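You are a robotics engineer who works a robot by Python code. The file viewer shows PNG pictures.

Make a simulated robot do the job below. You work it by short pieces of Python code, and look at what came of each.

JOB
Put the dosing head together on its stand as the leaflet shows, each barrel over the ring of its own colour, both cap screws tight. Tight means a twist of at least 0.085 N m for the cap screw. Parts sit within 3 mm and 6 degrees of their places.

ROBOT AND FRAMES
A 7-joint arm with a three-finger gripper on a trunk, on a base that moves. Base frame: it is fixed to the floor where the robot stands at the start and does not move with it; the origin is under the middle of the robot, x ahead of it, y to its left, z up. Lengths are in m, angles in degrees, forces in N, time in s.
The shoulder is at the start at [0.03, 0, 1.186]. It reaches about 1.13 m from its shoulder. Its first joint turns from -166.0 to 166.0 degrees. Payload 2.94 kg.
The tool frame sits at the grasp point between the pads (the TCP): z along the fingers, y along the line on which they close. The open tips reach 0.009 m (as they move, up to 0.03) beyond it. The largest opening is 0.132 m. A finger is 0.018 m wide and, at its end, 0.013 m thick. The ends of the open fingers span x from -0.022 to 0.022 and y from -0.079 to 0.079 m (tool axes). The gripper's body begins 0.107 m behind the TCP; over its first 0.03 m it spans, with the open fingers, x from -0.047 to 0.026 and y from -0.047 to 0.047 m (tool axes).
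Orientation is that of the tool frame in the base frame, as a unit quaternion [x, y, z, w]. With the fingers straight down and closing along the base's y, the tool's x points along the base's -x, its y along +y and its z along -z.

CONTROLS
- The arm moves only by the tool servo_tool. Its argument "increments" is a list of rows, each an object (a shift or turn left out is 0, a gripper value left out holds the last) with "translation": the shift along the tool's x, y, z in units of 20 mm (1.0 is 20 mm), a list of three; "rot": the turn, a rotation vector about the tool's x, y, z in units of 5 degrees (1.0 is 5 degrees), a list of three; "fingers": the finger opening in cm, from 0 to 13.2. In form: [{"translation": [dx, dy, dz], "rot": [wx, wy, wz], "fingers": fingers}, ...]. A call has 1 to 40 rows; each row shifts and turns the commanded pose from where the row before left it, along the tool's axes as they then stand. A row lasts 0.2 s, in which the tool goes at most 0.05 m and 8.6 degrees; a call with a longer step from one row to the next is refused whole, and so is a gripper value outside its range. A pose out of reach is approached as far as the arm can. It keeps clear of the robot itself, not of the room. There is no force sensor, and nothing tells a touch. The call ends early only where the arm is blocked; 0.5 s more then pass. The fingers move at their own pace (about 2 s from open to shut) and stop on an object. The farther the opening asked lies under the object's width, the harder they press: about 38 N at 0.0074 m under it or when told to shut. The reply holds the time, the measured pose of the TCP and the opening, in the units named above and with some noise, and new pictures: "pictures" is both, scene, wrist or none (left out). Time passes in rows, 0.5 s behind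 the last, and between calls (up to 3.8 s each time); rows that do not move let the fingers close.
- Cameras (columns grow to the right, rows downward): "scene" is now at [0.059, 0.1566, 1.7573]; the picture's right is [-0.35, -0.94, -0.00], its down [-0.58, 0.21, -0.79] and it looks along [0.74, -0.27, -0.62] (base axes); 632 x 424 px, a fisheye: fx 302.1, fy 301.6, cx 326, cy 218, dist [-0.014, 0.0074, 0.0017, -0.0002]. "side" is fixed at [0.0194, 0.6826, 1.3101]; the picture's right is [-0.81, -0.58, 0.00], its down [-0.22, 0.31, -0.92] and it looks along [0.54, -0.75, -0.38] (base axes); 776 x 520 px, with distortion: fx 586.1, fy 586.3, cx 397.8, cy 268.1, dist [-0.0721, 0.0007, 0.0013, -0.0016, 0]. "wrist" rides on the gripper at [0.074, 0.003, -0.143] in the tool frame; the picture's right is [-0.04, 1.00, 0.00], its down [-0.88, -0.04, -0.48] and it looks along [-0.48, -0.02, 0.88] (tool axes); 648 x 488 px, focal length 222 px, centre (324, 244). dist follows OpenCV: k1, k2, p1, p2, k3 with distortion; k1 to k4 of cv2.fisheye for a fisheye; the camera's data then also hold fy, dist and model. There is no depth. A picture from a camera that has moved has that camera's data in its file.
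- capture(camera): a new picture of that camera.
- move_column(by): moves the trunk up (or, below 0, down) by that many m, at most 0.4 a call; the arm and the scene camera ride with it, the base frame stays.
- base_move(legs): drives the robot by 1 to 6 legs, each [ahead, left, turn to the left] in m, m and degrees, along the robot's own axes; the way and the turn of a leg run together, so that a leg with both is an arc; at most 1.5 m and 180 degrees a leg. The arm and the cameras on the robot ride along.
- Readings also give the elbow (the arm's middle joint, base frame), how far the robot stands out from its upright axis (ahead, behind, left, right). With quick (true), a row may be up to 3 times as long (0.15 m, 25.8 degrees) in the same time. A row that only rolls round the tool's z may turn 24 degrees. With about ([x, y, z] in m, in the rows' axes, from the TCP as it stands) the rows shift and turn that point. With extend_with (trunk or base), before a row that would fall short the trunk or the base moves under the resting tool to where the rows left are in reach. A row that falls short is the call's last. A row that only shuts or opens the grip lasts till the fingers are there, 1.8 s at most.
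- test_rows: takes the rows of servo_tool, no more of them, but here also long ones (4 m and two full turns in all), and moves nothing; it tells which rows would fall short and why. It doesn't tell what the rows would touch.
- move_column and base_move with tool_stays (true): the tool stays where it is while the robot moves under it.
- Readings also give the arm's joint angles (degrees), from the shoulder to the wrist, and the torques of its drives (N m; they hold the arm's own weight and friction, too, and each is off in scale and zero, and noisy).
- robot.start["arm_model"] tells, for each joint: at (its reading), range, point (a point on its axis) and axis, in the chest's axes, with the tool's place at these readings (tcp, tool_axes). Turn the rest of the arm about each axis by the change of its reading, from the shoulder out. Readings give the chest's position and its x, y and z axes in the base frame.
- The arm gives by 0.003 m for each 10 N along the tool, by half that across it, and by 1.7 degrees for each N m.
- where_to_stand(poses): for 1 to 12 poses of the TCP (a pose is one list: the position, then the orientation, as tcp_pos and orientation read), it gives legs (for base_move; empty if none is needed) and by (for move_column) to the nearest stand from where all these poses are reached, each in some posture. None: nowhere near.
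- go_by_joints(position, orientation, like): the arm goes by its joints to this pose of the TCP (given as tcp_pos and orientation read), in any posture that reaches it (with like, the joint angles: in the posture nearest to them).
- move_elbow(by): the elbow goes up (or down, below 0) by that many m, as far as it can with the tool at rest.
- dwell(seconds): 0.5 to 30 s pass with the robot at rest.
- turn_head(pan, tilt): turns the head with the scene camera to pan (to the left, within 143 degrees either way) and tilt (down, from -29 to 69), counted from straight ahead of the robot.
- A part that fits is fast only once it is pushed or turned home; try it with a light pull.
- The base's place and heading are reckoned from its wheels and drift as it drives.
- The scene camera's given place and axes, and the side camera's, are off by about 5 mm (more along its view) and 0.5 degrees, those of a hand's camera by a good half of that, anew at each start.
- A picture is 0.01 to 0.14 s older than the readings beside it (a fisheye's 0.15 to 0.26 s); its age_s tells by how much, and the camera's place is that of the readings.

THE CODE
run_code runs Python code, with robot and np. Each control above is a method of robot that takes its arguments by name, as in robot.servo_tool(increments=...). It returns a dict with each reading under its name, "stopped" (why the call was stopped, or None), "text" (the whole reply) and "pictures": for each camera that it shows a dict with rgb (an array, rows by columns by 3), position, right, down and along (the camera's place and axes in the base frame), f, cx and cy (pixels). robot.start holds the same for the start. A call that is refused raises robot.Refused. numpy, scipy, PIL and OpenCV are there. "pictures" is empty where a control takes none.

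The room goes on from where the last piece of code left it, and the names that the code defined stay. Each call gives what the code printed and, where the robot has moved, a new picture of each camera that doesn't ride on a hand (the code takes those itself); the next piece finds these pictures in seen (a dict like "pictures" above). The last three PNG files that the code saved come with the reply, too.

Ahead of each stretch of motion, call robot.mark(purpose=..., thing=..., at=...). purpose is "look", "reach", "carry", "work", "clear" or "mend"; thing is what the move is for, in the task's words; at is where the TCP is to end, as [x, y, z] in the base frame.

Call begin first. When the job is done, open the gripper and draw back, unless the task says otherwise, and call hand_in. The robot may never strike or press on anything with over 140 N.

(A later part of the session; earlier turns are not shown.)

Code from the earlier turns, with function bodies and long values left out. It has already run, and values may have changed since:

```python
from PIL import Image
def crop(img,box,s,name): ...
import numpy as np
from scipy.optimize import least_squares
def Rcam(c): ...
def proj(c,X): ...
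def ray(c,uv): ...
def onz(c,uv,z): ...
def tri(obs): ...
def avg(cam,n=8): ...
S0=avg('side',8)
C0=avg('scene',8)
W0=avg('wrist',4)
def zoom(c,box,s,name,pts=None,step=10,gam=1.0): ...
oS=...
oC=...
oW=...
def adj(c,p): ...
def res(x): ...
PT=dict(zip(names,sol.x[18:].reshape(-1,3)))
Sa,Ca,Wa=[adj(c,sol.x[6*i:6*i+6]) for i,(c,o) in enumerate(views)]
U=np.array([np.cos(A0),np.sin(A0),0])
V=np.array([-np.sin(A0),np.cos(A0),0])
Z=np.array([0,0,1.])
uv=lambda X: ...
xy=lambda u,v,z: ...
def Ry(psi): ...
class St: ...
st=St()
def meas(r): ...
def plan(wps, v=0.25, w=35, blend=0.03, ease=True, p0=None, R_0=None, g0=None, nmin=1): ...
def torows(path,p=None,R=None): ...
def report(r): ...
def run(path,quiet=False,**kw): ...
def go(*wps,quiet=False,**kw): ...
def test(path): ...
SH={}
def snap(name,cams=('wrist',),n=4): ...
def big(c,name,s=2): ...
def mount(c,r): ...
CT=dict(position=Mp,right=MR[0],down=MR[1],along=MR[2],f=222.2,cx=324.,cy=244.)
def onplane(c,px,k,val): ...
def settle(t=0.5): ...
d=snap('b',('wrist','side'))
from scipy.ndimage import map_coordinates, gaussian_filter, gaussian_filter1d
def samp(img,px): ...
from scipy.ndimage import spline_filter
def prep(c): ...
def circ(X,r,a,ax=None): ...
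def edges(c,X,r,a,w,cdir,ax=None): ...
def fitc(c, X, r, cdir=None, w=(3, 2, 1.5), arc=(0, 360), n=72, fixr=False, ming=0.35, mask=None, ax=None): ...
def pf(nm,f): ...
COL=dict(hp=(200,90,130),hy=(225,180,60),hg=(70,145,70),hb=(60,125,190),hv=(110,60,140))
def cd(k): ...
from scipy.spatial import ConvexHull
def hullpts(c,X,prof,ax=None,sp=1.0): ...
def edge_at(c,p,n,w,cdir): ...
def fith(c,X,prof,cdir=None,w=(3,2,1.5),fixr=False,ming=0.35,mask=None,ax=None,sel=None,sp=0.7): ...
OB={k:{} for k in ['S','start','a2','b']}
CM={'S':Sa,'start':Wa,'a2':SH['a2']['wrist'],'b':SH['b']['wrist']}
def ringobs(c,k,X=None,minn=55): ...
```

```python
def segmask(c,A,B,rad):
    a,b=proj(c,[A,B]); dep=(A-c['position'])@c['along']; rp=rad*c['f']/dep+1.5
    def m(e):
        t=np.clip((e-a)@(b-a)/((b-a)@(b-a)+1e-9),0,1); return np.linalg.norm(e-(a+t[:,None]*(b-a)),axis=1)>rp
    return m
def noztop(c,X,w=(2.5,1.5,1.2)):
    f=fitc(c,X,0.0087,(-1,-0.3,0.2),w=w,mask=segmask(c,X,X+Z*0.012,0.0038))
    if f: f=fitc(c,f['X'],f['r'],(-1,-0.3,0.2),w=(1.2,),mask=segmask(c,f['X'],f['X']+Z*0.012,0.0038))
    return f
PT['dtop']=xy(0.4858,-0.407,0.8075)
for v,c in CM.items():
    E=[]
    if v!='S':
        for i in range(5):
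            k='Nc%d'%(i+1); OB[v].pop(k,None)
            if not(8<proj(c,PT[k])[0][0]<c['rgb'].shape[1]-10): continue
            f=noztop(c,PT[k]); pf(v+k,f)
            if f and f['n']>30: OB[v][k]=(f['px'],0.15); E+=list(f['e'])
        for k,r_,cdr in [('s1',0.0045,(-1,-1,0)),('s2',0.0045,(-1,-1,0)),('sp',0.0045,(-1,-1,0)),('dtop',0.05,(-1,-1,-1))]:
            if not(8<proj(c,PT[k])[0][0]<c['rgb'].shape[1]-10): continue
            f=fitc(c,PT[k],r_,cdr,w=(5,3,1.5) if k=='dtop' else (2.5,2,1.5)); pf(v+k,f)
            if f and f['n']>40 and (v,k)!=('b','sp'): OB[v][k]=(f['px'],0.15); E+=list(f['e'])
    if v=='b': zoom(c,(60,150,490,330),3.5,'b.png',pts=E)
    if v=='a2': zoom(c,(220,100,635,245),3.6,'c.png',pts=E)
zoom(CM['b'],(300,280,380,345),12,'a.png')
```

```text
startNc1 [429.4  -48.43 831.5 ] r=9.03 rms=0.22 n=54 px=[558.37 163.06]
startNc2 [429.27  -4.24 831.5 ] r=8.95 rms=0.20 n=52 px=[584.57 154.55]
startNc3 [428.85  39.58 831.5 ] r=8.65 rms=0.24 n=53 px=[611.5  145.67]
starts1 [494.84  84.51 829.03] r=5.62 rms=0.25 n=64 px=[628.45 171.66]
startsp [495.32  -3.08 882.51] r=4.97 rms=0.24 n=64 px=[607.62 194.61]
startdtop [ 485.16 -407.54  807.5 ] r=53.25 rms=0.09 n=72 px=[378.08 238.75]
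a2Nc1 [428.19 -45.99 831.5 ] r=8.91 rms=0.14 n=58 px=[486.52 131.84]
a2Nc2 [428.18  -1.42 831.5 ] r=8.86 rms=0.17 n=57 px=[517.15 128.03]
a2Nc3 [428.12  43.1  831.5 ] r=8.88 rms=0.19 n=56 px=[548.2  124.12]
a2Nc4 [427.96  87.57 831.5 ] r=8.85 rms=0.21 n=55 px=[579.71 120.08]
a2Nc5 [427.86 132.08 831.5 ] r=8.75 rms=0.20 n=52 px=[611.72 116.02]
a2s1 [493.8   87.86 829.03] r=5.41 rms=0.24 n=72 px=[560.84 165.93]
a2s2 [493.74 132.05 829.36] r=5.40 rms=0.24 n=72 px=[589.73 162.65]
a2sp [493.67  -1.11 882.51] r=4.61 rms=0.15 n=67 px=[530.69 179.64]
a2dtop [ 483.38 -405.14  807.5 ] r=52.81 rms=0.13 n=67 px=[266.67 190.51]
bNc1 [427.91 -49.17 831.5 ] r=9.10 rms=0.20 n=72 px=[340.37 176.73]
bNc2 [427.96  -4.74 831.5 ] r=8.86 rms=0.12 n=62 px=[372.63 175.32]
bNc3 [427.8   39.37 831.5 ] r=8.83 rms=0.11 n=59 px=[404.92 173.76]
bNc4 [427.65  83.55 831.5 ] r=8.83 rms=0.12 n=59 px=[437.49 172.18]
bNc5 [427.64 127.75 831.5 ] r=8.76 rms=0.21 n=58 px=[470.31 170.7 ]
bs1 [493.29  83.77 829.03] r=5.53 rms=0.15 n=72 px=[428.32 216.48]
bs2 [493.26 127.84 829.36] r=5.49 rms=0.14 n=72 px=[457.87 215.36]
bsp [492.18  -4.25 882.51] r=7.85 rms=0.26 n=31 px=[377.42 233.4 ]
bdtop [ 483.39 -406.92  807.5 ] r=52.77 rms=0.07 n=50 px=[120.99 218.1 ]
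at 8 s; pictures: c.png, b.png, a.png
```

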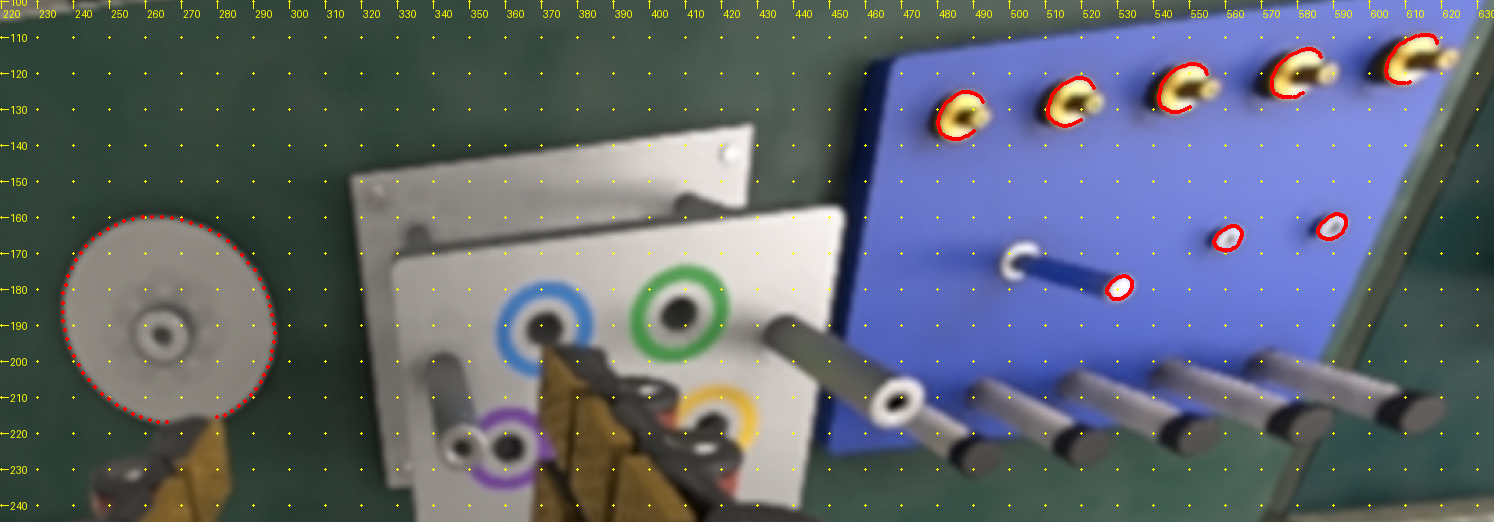

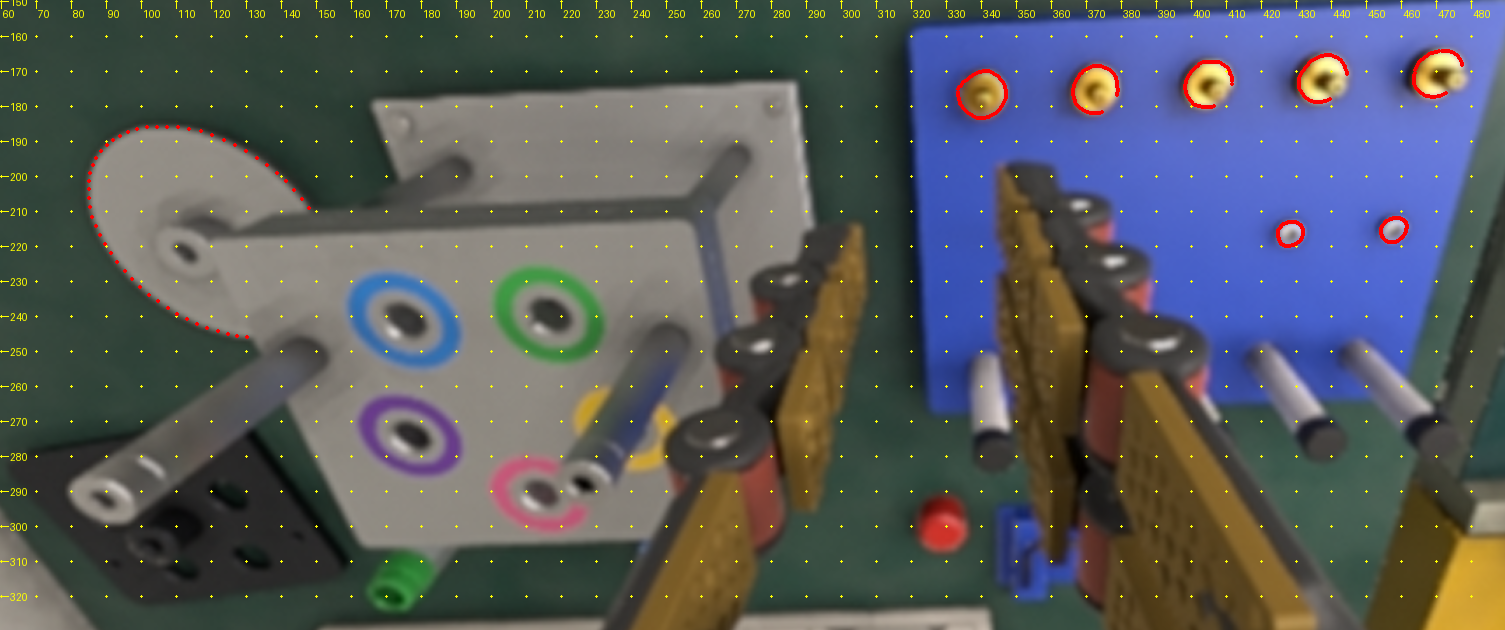

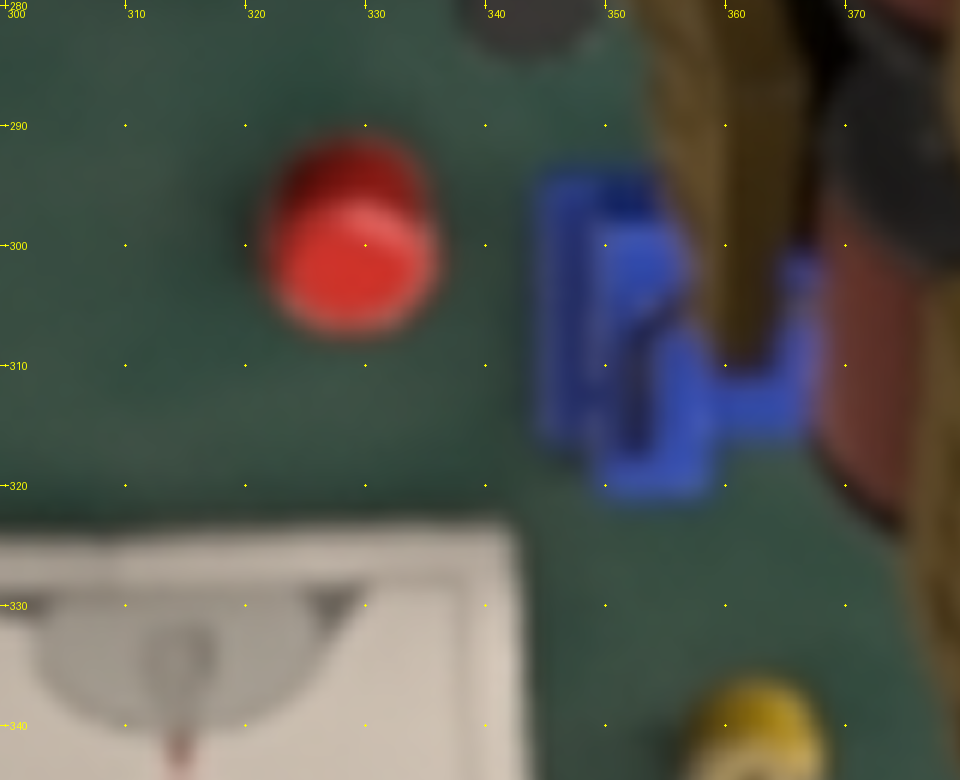

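```python
hb_=dict(postR=(89.0,292.0),postL=(226.0,287.6),Bg=(170.6,319.6),plate=(103,305),disc=(112.4,221.7),knob=(328.7,301.7),b3=(165.5,178.3),b4=(287.3,172.6),t3=(319,157.2),t4=(492.5,149.2),P1=(343.4,279.2),P4=(437.9,276),P5=(471,274.8),lf1=(342.5,323.3))
ha_=dict(postL=(468.4,211.1),postR=(347.8,223.8),b3=(316.8,148.1),b4=(429,134),Bg=(310.4,281.4),Bb=(369.6,290.1),disc=(264.4,192.4),t3=(467.4,115.2),t4=(633.8,93.9),P1=(492.3,226.2),P2=(522.1,223.2),P3=(552.3,220.3),P4=(583,217.3),P5=(613.9,214.3),lf2=(267.3,300.3),tc=(119.5,120.5))
OB['C']={}; CM['C']=C0; CM['S']=S0; CM['start']=W0
for v,h in [('b',hb_),('a2',ha_),('S',oS),('C',oC),('start',oW)]:
    for k,p in h.items():
        if k not in OB[v] and k in PT: OB[v][k]=(np.array(p),0.35)
def toolcam(r,m):
    p,R=meas(r); c=adj(CT,m); o=dict(c); o['position']=p+R@c['position']
    for k in('right','down','along'): o[k]=R@c[k]
    return o
def bundle(views,use='cam',verbose=True):
    names=sorted(n for n in PT if sum(n in OB[v] for v in views)>=2); ix={n:i for i,n in enumerate(names)}; nv=len(views)
    def cams(x):
        out={}
        for i,v in enumerate(views):
            p=x[6+6*i:12+6*i]
            if v in 'SC': out[v]=adj(CM[v],p)
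            elif use=='cam': out[v]=adj(adj(CM[v],x[:6]),p)
            else: out[v]=adj(toolcam(SH[v]['r'],x[:6]),p)
        return out
    def res(x):
        X=x[6+6*nv:].reshape(-1,3); cs=cams(x); r=[x[:6]/np.array([.0025,.0025,.003,.005,.005,.005])]
        for i,v in enumerate(views):
            ks=[k for k in OB[v] if k in ix]
            r.append(((proj(cs[v],X[[ix[k] for k in ks]])-np.array([OB[v][k][0] for k in ks]))/np.array([OB[v][k][1] for k in ks])[:,None]).ravel())
            r.append(x[6+6*i:12+6*i]/(np.array([.004,.004,.006,.007,.007,.007]) if v in 'SC' else np.array([.001]*3+[.002]*3)))
        for grp in [list(COL),['Nc%d'%i for i in range(1,6)],['P%d'%i for i in range(1,6)],['s1','s2'],['postL','postR'],['Bb','Bg','Bv','By']]:
            z=np.array([X[ix[k],2] for k in grp if k in ix]); r.append((z-z.mean())/0.00005)
        H=X[[ix[k] for k in ['hp','hy','hg','hb','hv']]]; q=H[:,0]+1j*H[:,1]; q=(q-q.mean())*np.exp(-2j*np.pi*np.arange(5)/5); q=(q-q.mean())/0.00003; r+=[q.real,q.imag]
        return np.concatenate(r)
    s=least_squares(res,np.r_[np.zeros(6+6*nv),np.array([PT[n] for n in names]).ravel()],loss='soft_l1',x_scale=0.001)
    P=dict(zip(names,s.x[6+6*nv:].reshape(-1,3))); cs=cams(s.x)
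    if verbose:
        print(use,'cost',s.cost,len(s.fun),'mount',s.x[:3]*1000,np.degrees(s.x[3:6]))
        for i,v in enumerate(views): print(' ',v,np.round(s.x[6+6*i:9+6*i]*1000,2),np.round(np.degrees(s.x[9+6*i:12+6*i]),3))
    return P,cs,s.x[:6]
for use in ['cam','tcp']:
    P,cs,m=bundle(['S','C','start','a2','b'],use)
    for n in list(COL)+['Nc1','Nc2','Nc3','Nc4','Nc5','postL','postR','s1','s2','dtop']: print('    ',n,np.round(uv(P[n])*1000,2))
    print('pentagon R',np.linalg.norm(P['hp']-np.mean([P[k] for k in COL],0)))
```

```text
cam cost 51.457961003343925 385 mount [0.4126 0.3695 0.4469] [-0.008  -0.1237 -0.1958]
  S [ 1.23 -4.99 -1.47] [ 0.071  0.178 -0.074]
  C [-0.72  2.02 10.62] [-0.377  0.122  0.27 ]
  start [-0.28  0.09  0.03] [0.019 0.077 0.006]
  a2 [ 0.06  0.17 -0.47] [-0.029 -0.137 -0.067]
  b [ 0.28 -0.21  0.5 ] [0.008 0.006 0.027]
     hp [ 543.6  -216.1   926.77]
     hy [ 515.89 -178.23  926.77]
     hg [ 471.32 -192.88  926.77]
     hb [ 471.49 -239.81  926.77]
     hv [ 516.15 -254.15  926.77]
     Nc1 [427.92 -49.71 833.31]
     Nc2 [427.8   -5.73 833.32]
     Nc3 [427.53  38.03 833.32]
     Nc4 [427.38  81.89 833.31]
     Nc5 [427.17 125.61 833.31]
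     postL [ 481.24 -155.96  997.99]
     postR [ 481.68 -276.1   997.98]
     s1 [492.44  82.21 830.89]
     s2 [492.31 125.98 830.89]
     dtop [ 484.36 -407.09  807.87]
pentagon R 0.039908658686238614
tcp cost 50.758049606144 385 mount [-0.1458  0.1756  0.6474] [-0.0268 -0.0637 -0.2043]
  S [ 1.34 -3.56 -5.27] [ 0.079  0.163 -0.069]
  C [-0.35  1.46  7.39] [-0.37   0.104  0.267]
  start [-0.19  0.18 -0.5 ] [-0.01   0.058 -0.007]
  a2 [ 0.45 -0.02 -0.09] [-0.004 -0.121 -0.01 ]
  b [-0.25 -0.13  0.77] [ 0.01   0.022 -0.01 ]
     hp [ 544.18 -216.74  924.99]
     hy [ 516.31 -178.67  924.99]
     hg [ 471.5  -193.41  924.99]
     hb [ 471.67 -240.59  924.99]
     hv [ 516.59 -255.01  924.99]
     Nc1 [427.84 -49.46 831.08]
     Nc2 [427.71  -5.24 831.09]
     Nc3 [427.42  38.77 831.08]
     Nc4 [427.26  82.87 831.08]
     Nc5 [427.03 126.83 831.08]
     postL [ 481.46 -156.32  996.57]
     postR [ 481.92 -277.11  996.57]
     s1 [492.66  83.19 828.7 ]
     s2 [492.52 127.19 828.7 ]
     dtop [ 484.62 -408.62  805.64]
pentagon R 0.04012981817927065
at 8 s; pictures: none, as the robot has not moved
```

```python
PT.update(P)
def anchor(): st.p,st.R=meas(st.last)
anchor()
robot.mark(purpose='reach',thing='first nozzle',at=[float(a) for a in PT['Nc1']+Z*0.022])
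go((PT['Nc1']*[1,1,0]+Z*0.93,Ry(0),2.8),(PT['Nc1']*[1,1,0]+Z*0.882,Ry(0),2.8),v=0.15)
settle()
d=snap('c',('wrist','side')); big(d['wrist'],'a.png'); print(mount(d['wrist'],d['r'])[0])
zoom(d['wrist'],(270,170,390,270),11,'b.png')
zoom(d['side'],(380,320,450,400),12,'c.png')
```

```text
t=10.2 uvz [427.8 -50.2 880.2] err [-0.  -0.7 -1.8] rot [0.05 0.34 0.33] gap 0.028 q [-11.5, 7.2, 40.7, 112.9, 0.0, 19.2, -6.3] tq [0.39, -20.42, -17.7, -5.68, -0.07, -0.24, 0.03] 
t=10.7 uvz [428.1 -50.3 880.4] err [ 0.3 -0.8 -1.6] rot [0.03 0.23 0.22] gap 0.028 q [-11.5, 7.2, 40.7, 112.9, 0.0, 19.2, -6.4] tq [0.13, -20.42, -18.29, -5.67, -0.13, -0.13, 0.06] 
[ 0.075   0.0035 -0.1437]
at 11 s; pictures: scene, side, a.png, b.png, c.png
```

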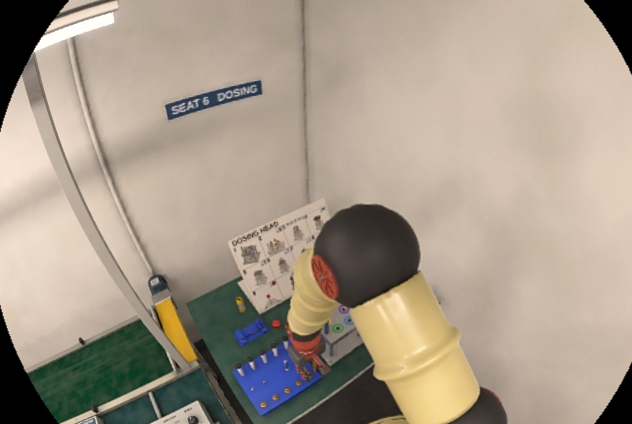

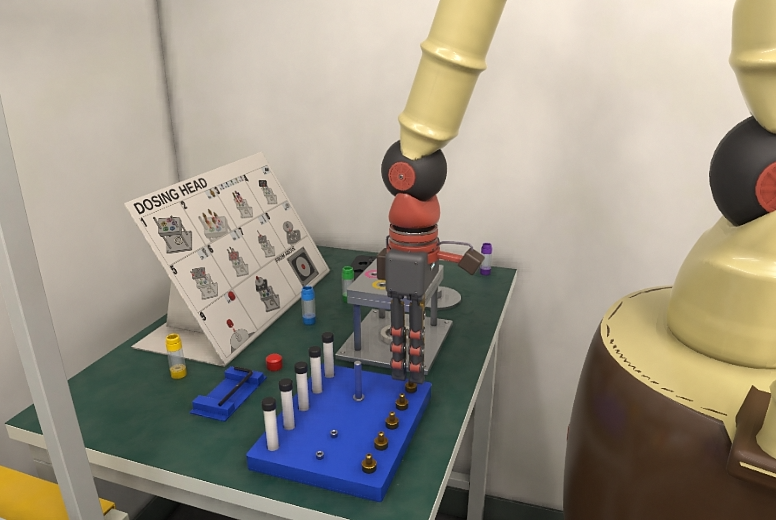

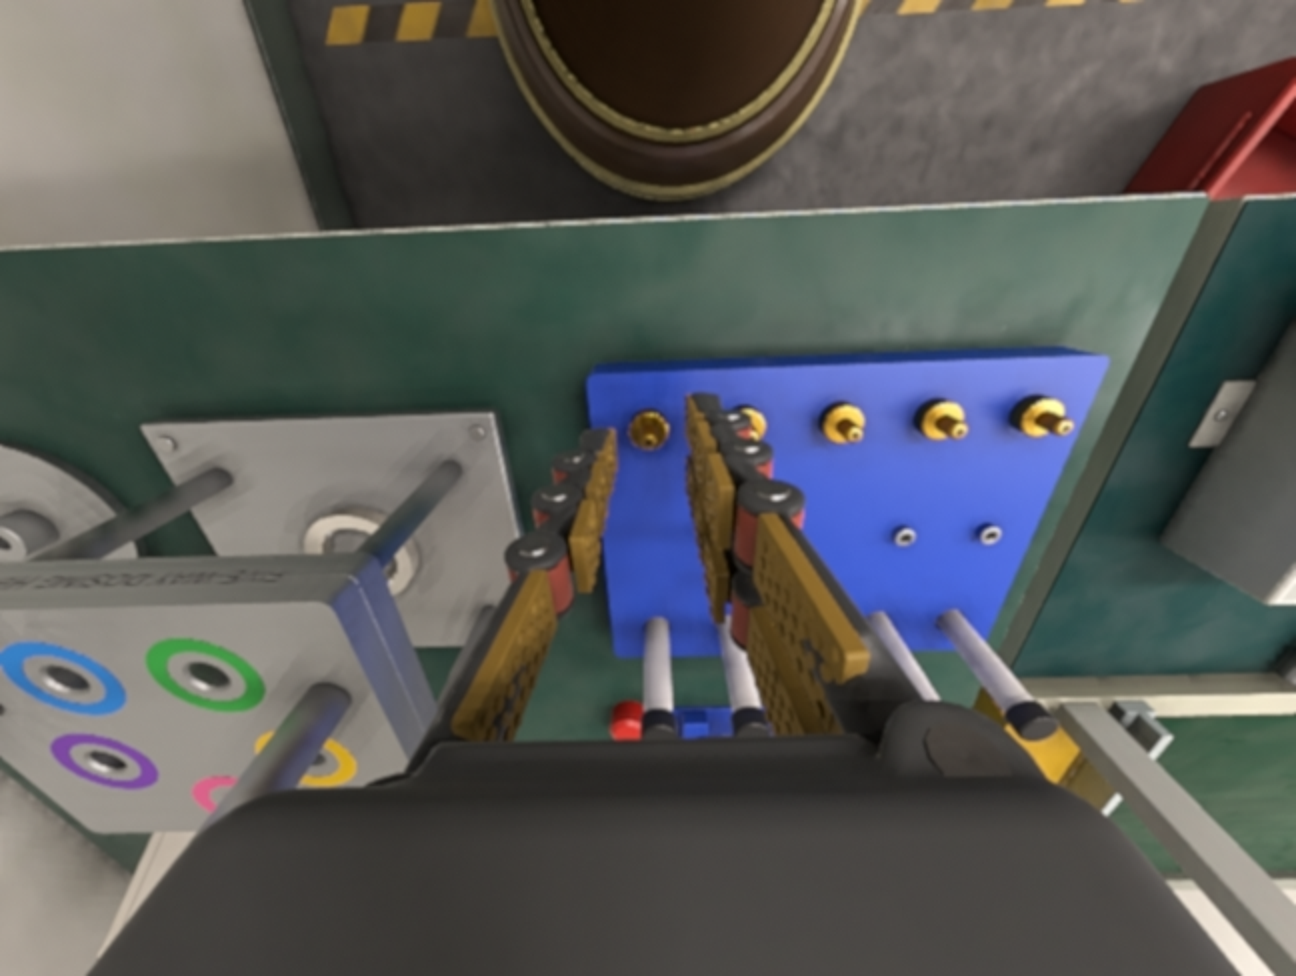

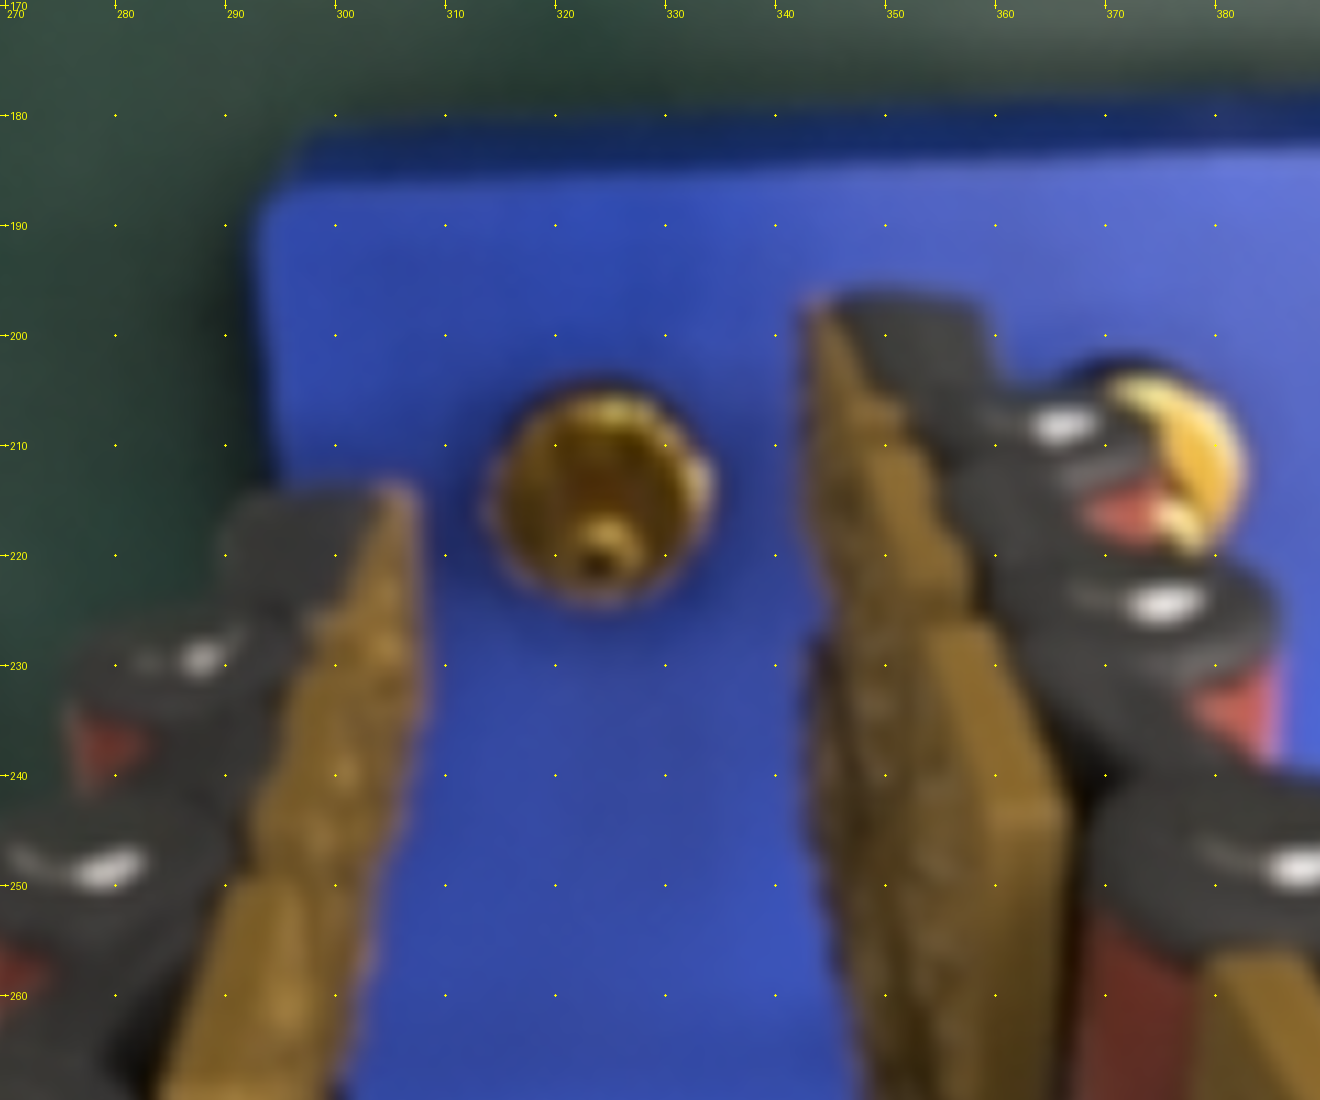

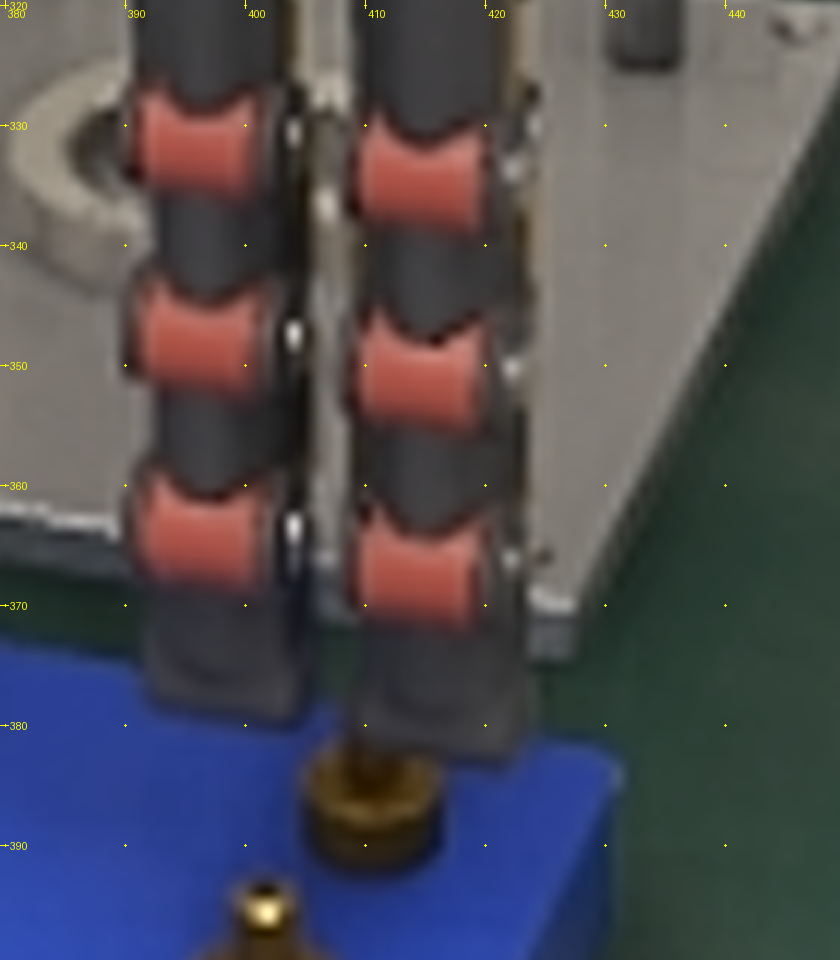

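```python
def addview(v,rings=COL,noz=(),extra=('s1','s2'),hand={},c0=None,show=None):
    CM[v]=SH[v]['wrist']; OB[v]={}; c=toolcam(SH[v]['r'],MNT) if c0 is None else c0; c['rgb']=CM[v]['rgb']; E=[]
    inside=lambda X:(lambda p:8<p[0]<640 and 8<p[1]<370 and (X-c['position'])@c['along']>0.03)(proj(c,X)[0])
    for k in rings:
        if not inside(PT[k]): continue
        f=ringobs(c,k); 
        if f: OB[v][k]=(f['px'],0.08); E+=list(f['e']); pf(v+k,f)
    for i in noz:
        k='Nc%d'%i; f=noztop(c,PT[k]); pf(v+k,f)
        if f and f['n']>40: OB[v][k]=(f['px'],0.15); E+=list(f['e'])
    for k in extra:
        if not inside(PT[k]): continue
        r_,cdr={'s1':(0.005,(-1,-1,0)),'s2':(0.005,(-1,-1,0)),'sp':(0.0045,(-1,-1,0)),'dtop':(0.0528,(-1,-1,-1))}[k]
        f=fitc(c,PT[k],r_,cdr,w=(3,2,1.5)); pf(v+k,f)
        if f and f['n']>40 and f['rms']<0.25: OB[v][k]=(f['px'],0.15); E+=list(f['e'])
    for k,p in hand.items(): OB[v][k]=(np.array(p),0.35)
    if show: zoom(c,(0,100,648,440),2.4,show,pts=E,step=50)
MNT=m.copy()
addview('c',noz=(1,3,4,5),hand=dict(b3=(69.5,212),b4=(247.3,205.7),t3=(292.6,186.7),t4=(555.3,177.6)),show='a.png')
for use in ['cam','tcp']:
    P,cs,m=bundle(['S','C','start','a2','b','c'],use)
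    for n in ['hg','hb','Nc1','Nc5','postL','s1']: print('    ',n,np.round(uv(P[n])*1000,2))
    print('pentagon R',np.linalg.norm(P['hp']-np.mean([P[k] for k in COL],0)))
MNT=m.copy(); PT.update(P)
def padpts(g,zt): 
    return np.array([[x,y,z] for z in (zt,) for x,y in [(.022,g/2),(.004,g/2),(-.004,g/2),(-.022,g/2),(.009,-g/2),(-.009,-g/2),(.022,g/2+.013),(.009,-g/2-.013)]])
cT=adj(CT,MNT); print(cT['position'])
zoom(SH['c']['wrist'],(280,185,380,260),13,'b.png',pts=proj(cT,padpts(0.028,0.029)))
zoom(W0,(200,190,450,285),6,'c.png',pts=proj(cT,padpts(0.1324,0.009)))
```

```text
chg [ 472.43 -196.07  924.99] r=17.47 rms=0.10 n=72 px=[102.9  338.12]
chb [ 472.39 -243.65  924.99] r=17.54 rms=0.08 n=65 px=[ 31.81 339.75]
cNc1 [428.89 -50.71 831.08] r=9.57 rms=0.21 n=59 px=[323.8  215.67]
cNc3 [428.25  38.25 831.08] r=8.85 rms=0.22 n=58 px=[421.55 211.66]
cNc4 [428.21  82.6  831.08] r=8.80 rms=0.22 n=58 px=[470.95 209.93]
cNc5 [428.3  127.06 831.08] r=8.81 rms=0.29 n=55 px=[520.87 208.31]
cs1 [493.69  82.42 828.7 ] r=5.26 rms=0.19 n=72 px=[452.37 268.39]
cs2 [493.98 126.79 828.7 ] r=5.33 rms=0.24 n=70 px=[495.01 267.37]
cam cost 60.72210206272007 415 mount [0.46   0.5704 0.5122] [ 0.0031 -0.0919 -0.2488]
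  S [ 1.99 -5.18 -1.24] [ 0.073  0.151 -0.096]
  C [-0.44  2.12 10.77] [-0.386  0.1    0.248]
  start [-0.21  0.09 -0.  ] [0.029 0.075 0.018]
  a2 [ 0.02 -0.02 -0.68] [-0.01  -0.133 -0.043]
  b [ 0.17 -0.55  0.01] [ 0.013 -0.     0.047]
  c [0.09 0.58 0.77] [-0.033  0.01  -0.057]
     hg [ 470.97 -192.77  927.13]
     hb [ 471.16 -239.68  927.12]
     Nc1 [427.54 -49.77 833.79]
     Nc5 [426.61 125.67 833.79]
     postL [ 480.9  -155.89  998.29]
     s1 [491.75  82.17 831.25]
pentagon R 0.03989142434328229
tcp cost 60.21022167890301 415 mount [0.1715 0.0097 0.4304] [-0.0306 -0.0542 -0.2099]
  S [ 1.34 -4.06 -4.  ] [ 0.092  0.19  -0.045]
  C [-0.2   1.75  8.21] [-0.363  0.122  0.296]
  start [ 0.    0.23 -0.43] [-0.01   0.051  0.018]
  a2 [ 0.26  0.03 -0.26] [ 0.002 -0.131  0.024]
  b [-0.75  0.07  0.46] [-0.001  0.002  0.019]
  c [ 0.41 -0.34  0.29] [ 0.004  0.031 -0.134]
     hg [ 471.08 -193.4   925.88]
     hb [ 471.22 -240.51  925.87]
     Nc1 [427.67 -49.75 832.14]
     Nc5 [426.89 126.42 832.14]
     postL [ 481.05 -156.41  997.31]
     s1 [492.25  82.67 829.66]
pentagon R 0.040066967456204805
[ 0.0735  0.0037 -0.1426]
at 11 s; pictures: a.png, b.png, c.png
```

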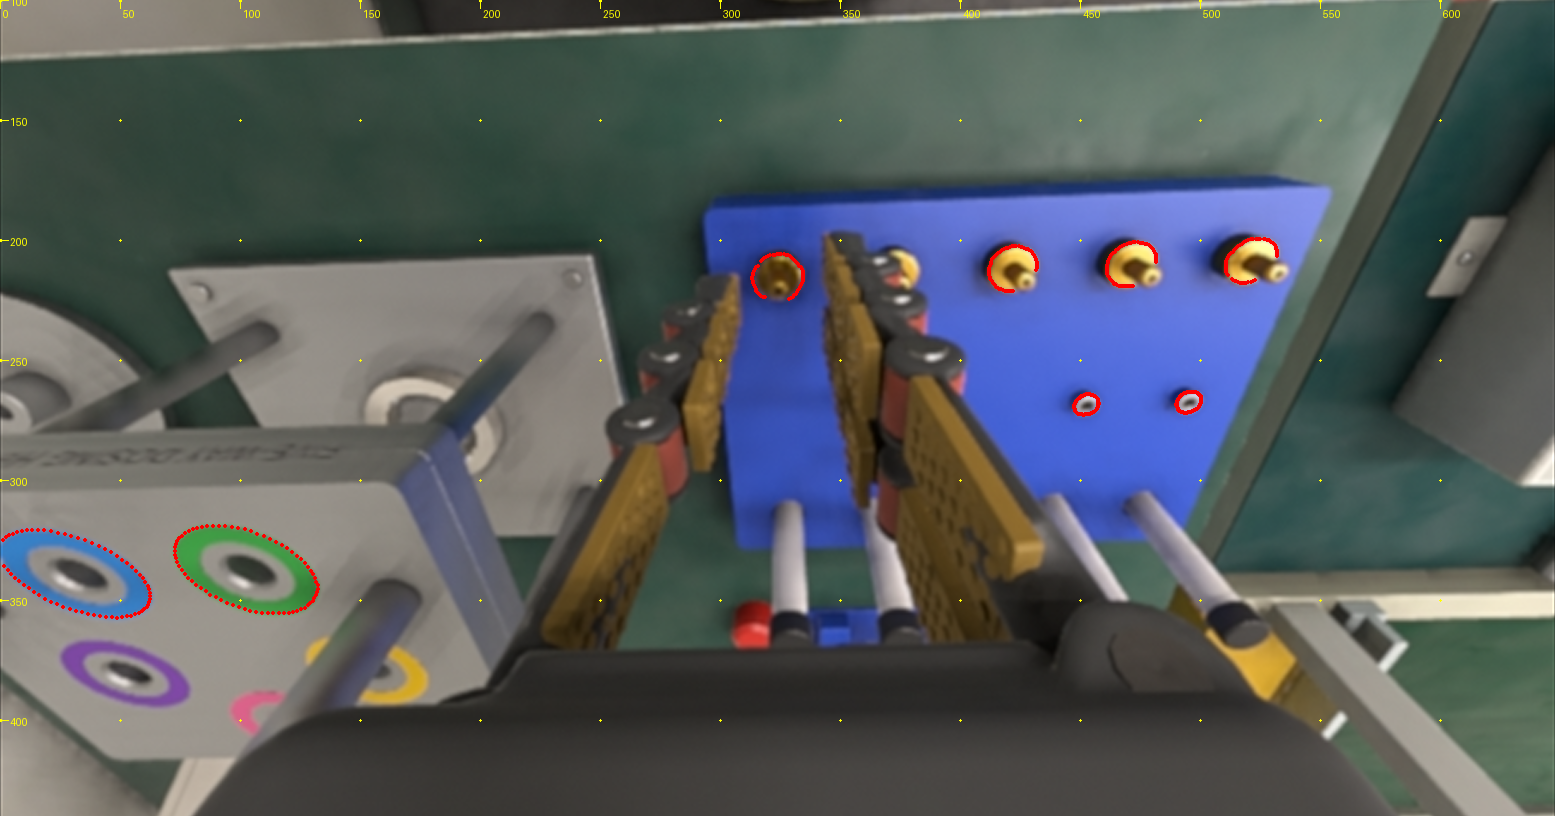

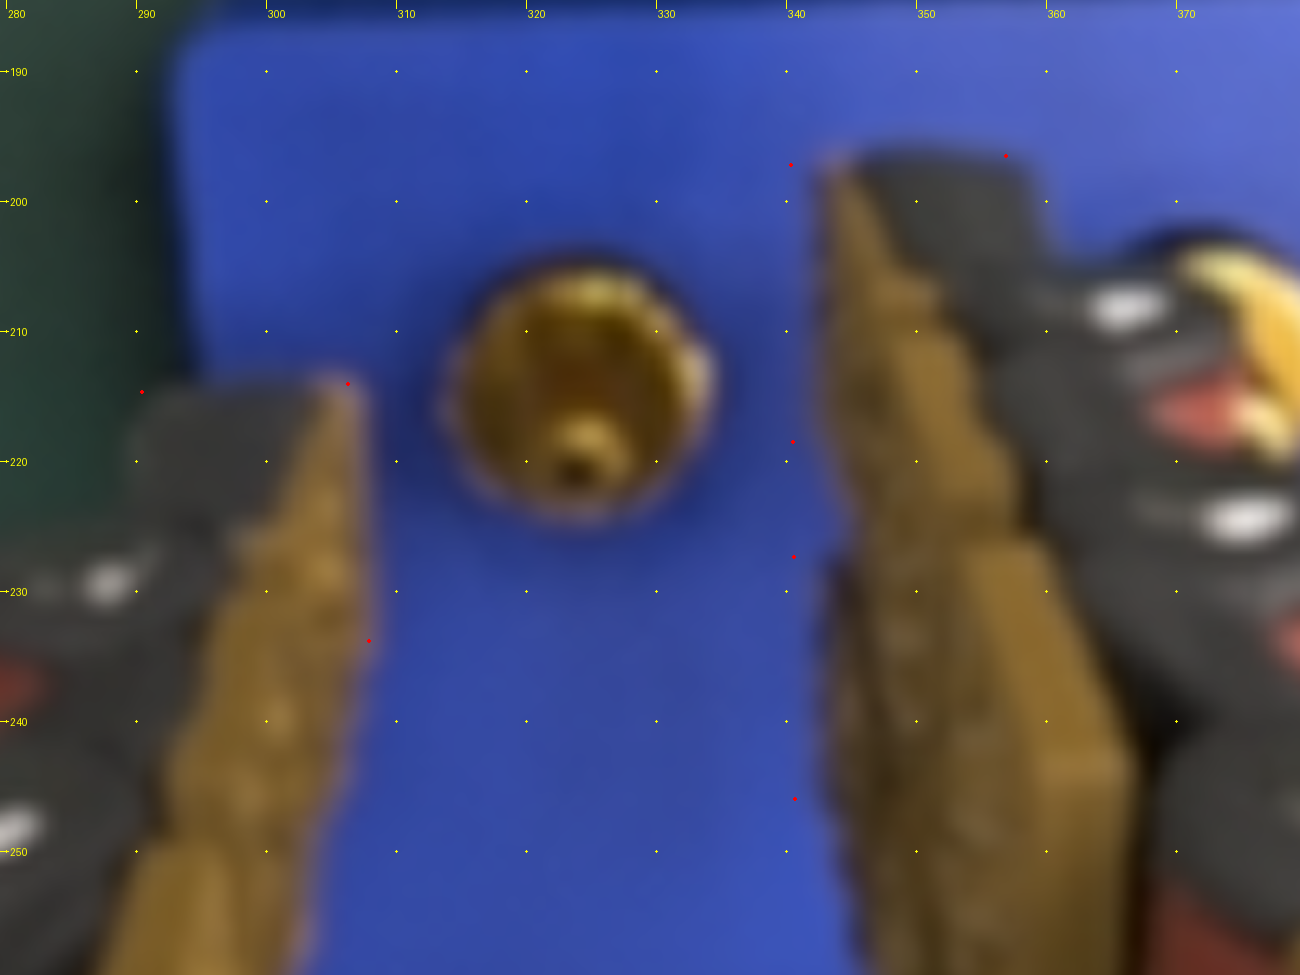

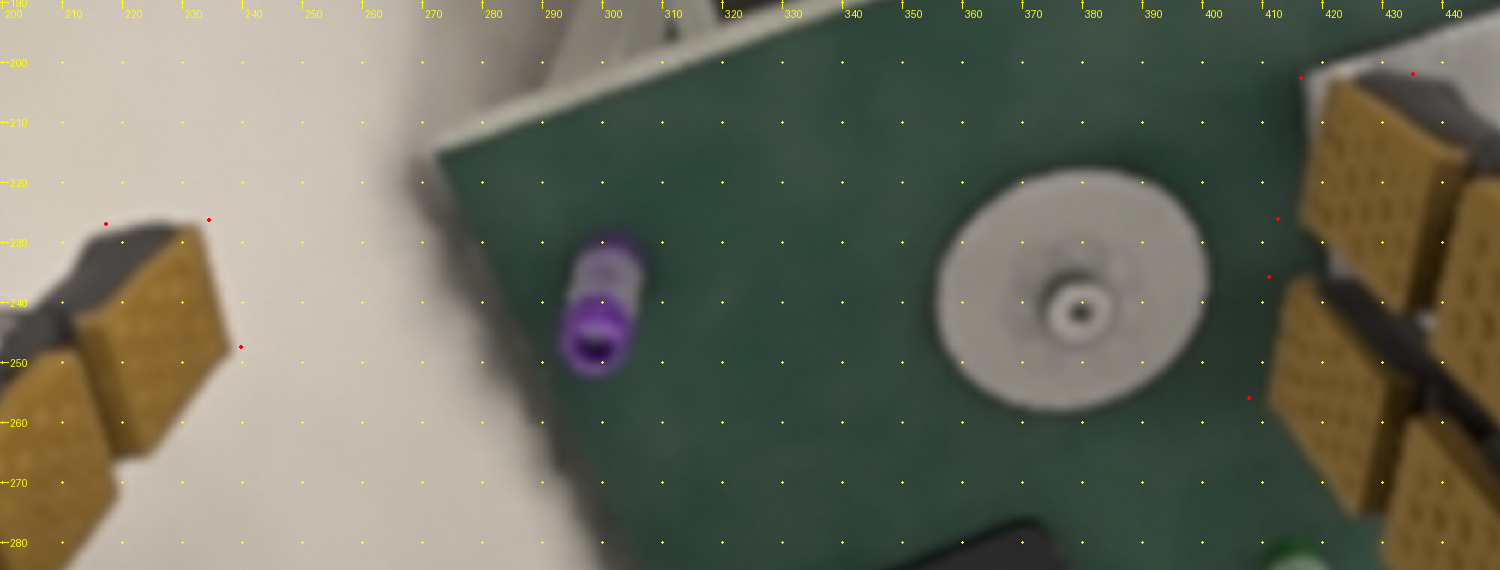

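```python
def ztip(g,k=(0.030,0.060,0.0205)): 
    zm,L,y0=k; return zm-L+np.sqrt(L*L-(g/2-y0)**2)
PADV=[(W0,0.1324),(SH['a2']['wrist'],0.0697),(SH['b']['wrist'],0.0309),(SH['c']['wrist'],0.028)]
def padlines(g,zt,dy=0,dx=0):
    # points and outward 3-D directions along the tip edges and the near side edges of the pads
    P=[];T=[]
    for x0,x1,s in [(.006,.020,1),(-.020,-.007,1),(-.007,.007,-1)]:
        for x in np.linspace(x0,x1,10): P.append([x,s*(g/2+dy),zt]); T.append([1,0,0])
    for x,s in [(.022+dx,1),(.009+dx,-1)]:
        for y in np.linspace(.002,.008,8): P.append([x,s*(g/2+dy+y),zt]); T.append([0,1,0])
    return np.array(P),np.array(T,float)
x=np.array([0,0,5.,30,60,20.5,0,0])
x[:3]=[-1,0,5]
def mk(x): return adj(CT,np.r_[x[:3]*1e-3,MNT[3:]])
for w in (3,2,1.5):
    data=[]
    for c,g in PADV:
        P_,T_=padlines(g,ztip(g,x[3:6]*1e-3),x[6]*1e-3,x[7]*1e-3); cT=mk(x); p=proj(cT,P_); t=proj(cT,P_+T_*1e-4)-p; n=np.stack([t[:,1],-t[:,0]],1); n/=np.linalg.norm(n,axis=1)[:,None]
        e,gm,ok=edge_at(c,p,n,w,None); ok&=gm>6; data.append((g,e,n,ok))
    def f(x):
        r=[]
        for g,e,n,ok in data:
            P_,_=padlines(g,ztip(g,x[3:6]*1e-3),x[6]*1e-3,x[7]*1e-3); r.append(np.sum((proj(mk(x),P_)-e)*n,1)[ok]/0.3)
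        r.append([(ztip(0.1324,x[3:6]*1e-3)-0.009)/0.0003*3,(x[3]-30)/0.3*3,(x[4]-60)/8,(x[5]-20.5)/5,x[6]/0.3,x[7]/0.3*3])
        return np.concatenate(r)
    s=least_squares(f,x,loss='soft_l1'); x=s.x; print(x,np.sqrt(np.mean(s.fun**2))*0.3,mk(x)['position'])
xm=x.copy()
for g in (0,0.008,0.016,0.022,0.028,0.05,0.07,0.1324): print(g,ztip(g,x[3:6]*1e-3))
ims=[]
for (c,g),(g_,e,n,ok) in zip(PADV,data):
    cT=mk(x); ims.append(zoom(c,(200,190,450,265),6,None,pts=list(e[ok])+list(proj(cT,padpts(g,ztip(g,x[3:6]*1e-3)))),step=0))
def stack(ims,name,horiz=False):
    A=[np.array(i) for i in ims]
    if horiz: h=max(a.shape[0] for a in A); A=[np.pad(a,((0,h-a.shape[0]),(0,4),(0,0))) for a in A]; Image.fromarray(np.hstack(A)).save(name)
    else: w=max(a.shape[1] for a in A); A=[np.pad(a,((0,4),(0,w-a.shape[1]),(0,0))) for a in A]; Image.fromarray(np.vstack(A)).save(name)
stack(ims[:2],'a.png'); stack(ims[2:],'b.png')
```

```text
[-0.9292 -0.1104  3.6801 29.9846 64.137  18.7648  0.2466 -0.0002] 0.6704528079351401 [ 0.0721  0.0025 -0.1397]
[-0.9285 -0.1293  3.6136 30.0177 63.8795 18.8188  0.2608  0.    ] 0.47093139078671276 [ 0.0721  0.0025 -0.1398]
[-0.9333 -0.1872  3.7435 30.0607 63.3333 18.985   0.2489  0.    ] 0.3691422305850189 [ 0.0721  0.0025 -0.1396]
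0 0.02714821236646433
0.008 0.028262386241158836
0.016 0.029100747530248716
0.022 0.029555295364656467
0.028 0.02986419103543267
0.05 0.029774399311700797
0.07 0.02800238509582905
0.1324 0.008939318807493733
at 11 s; pictures: a.png, b.png
```

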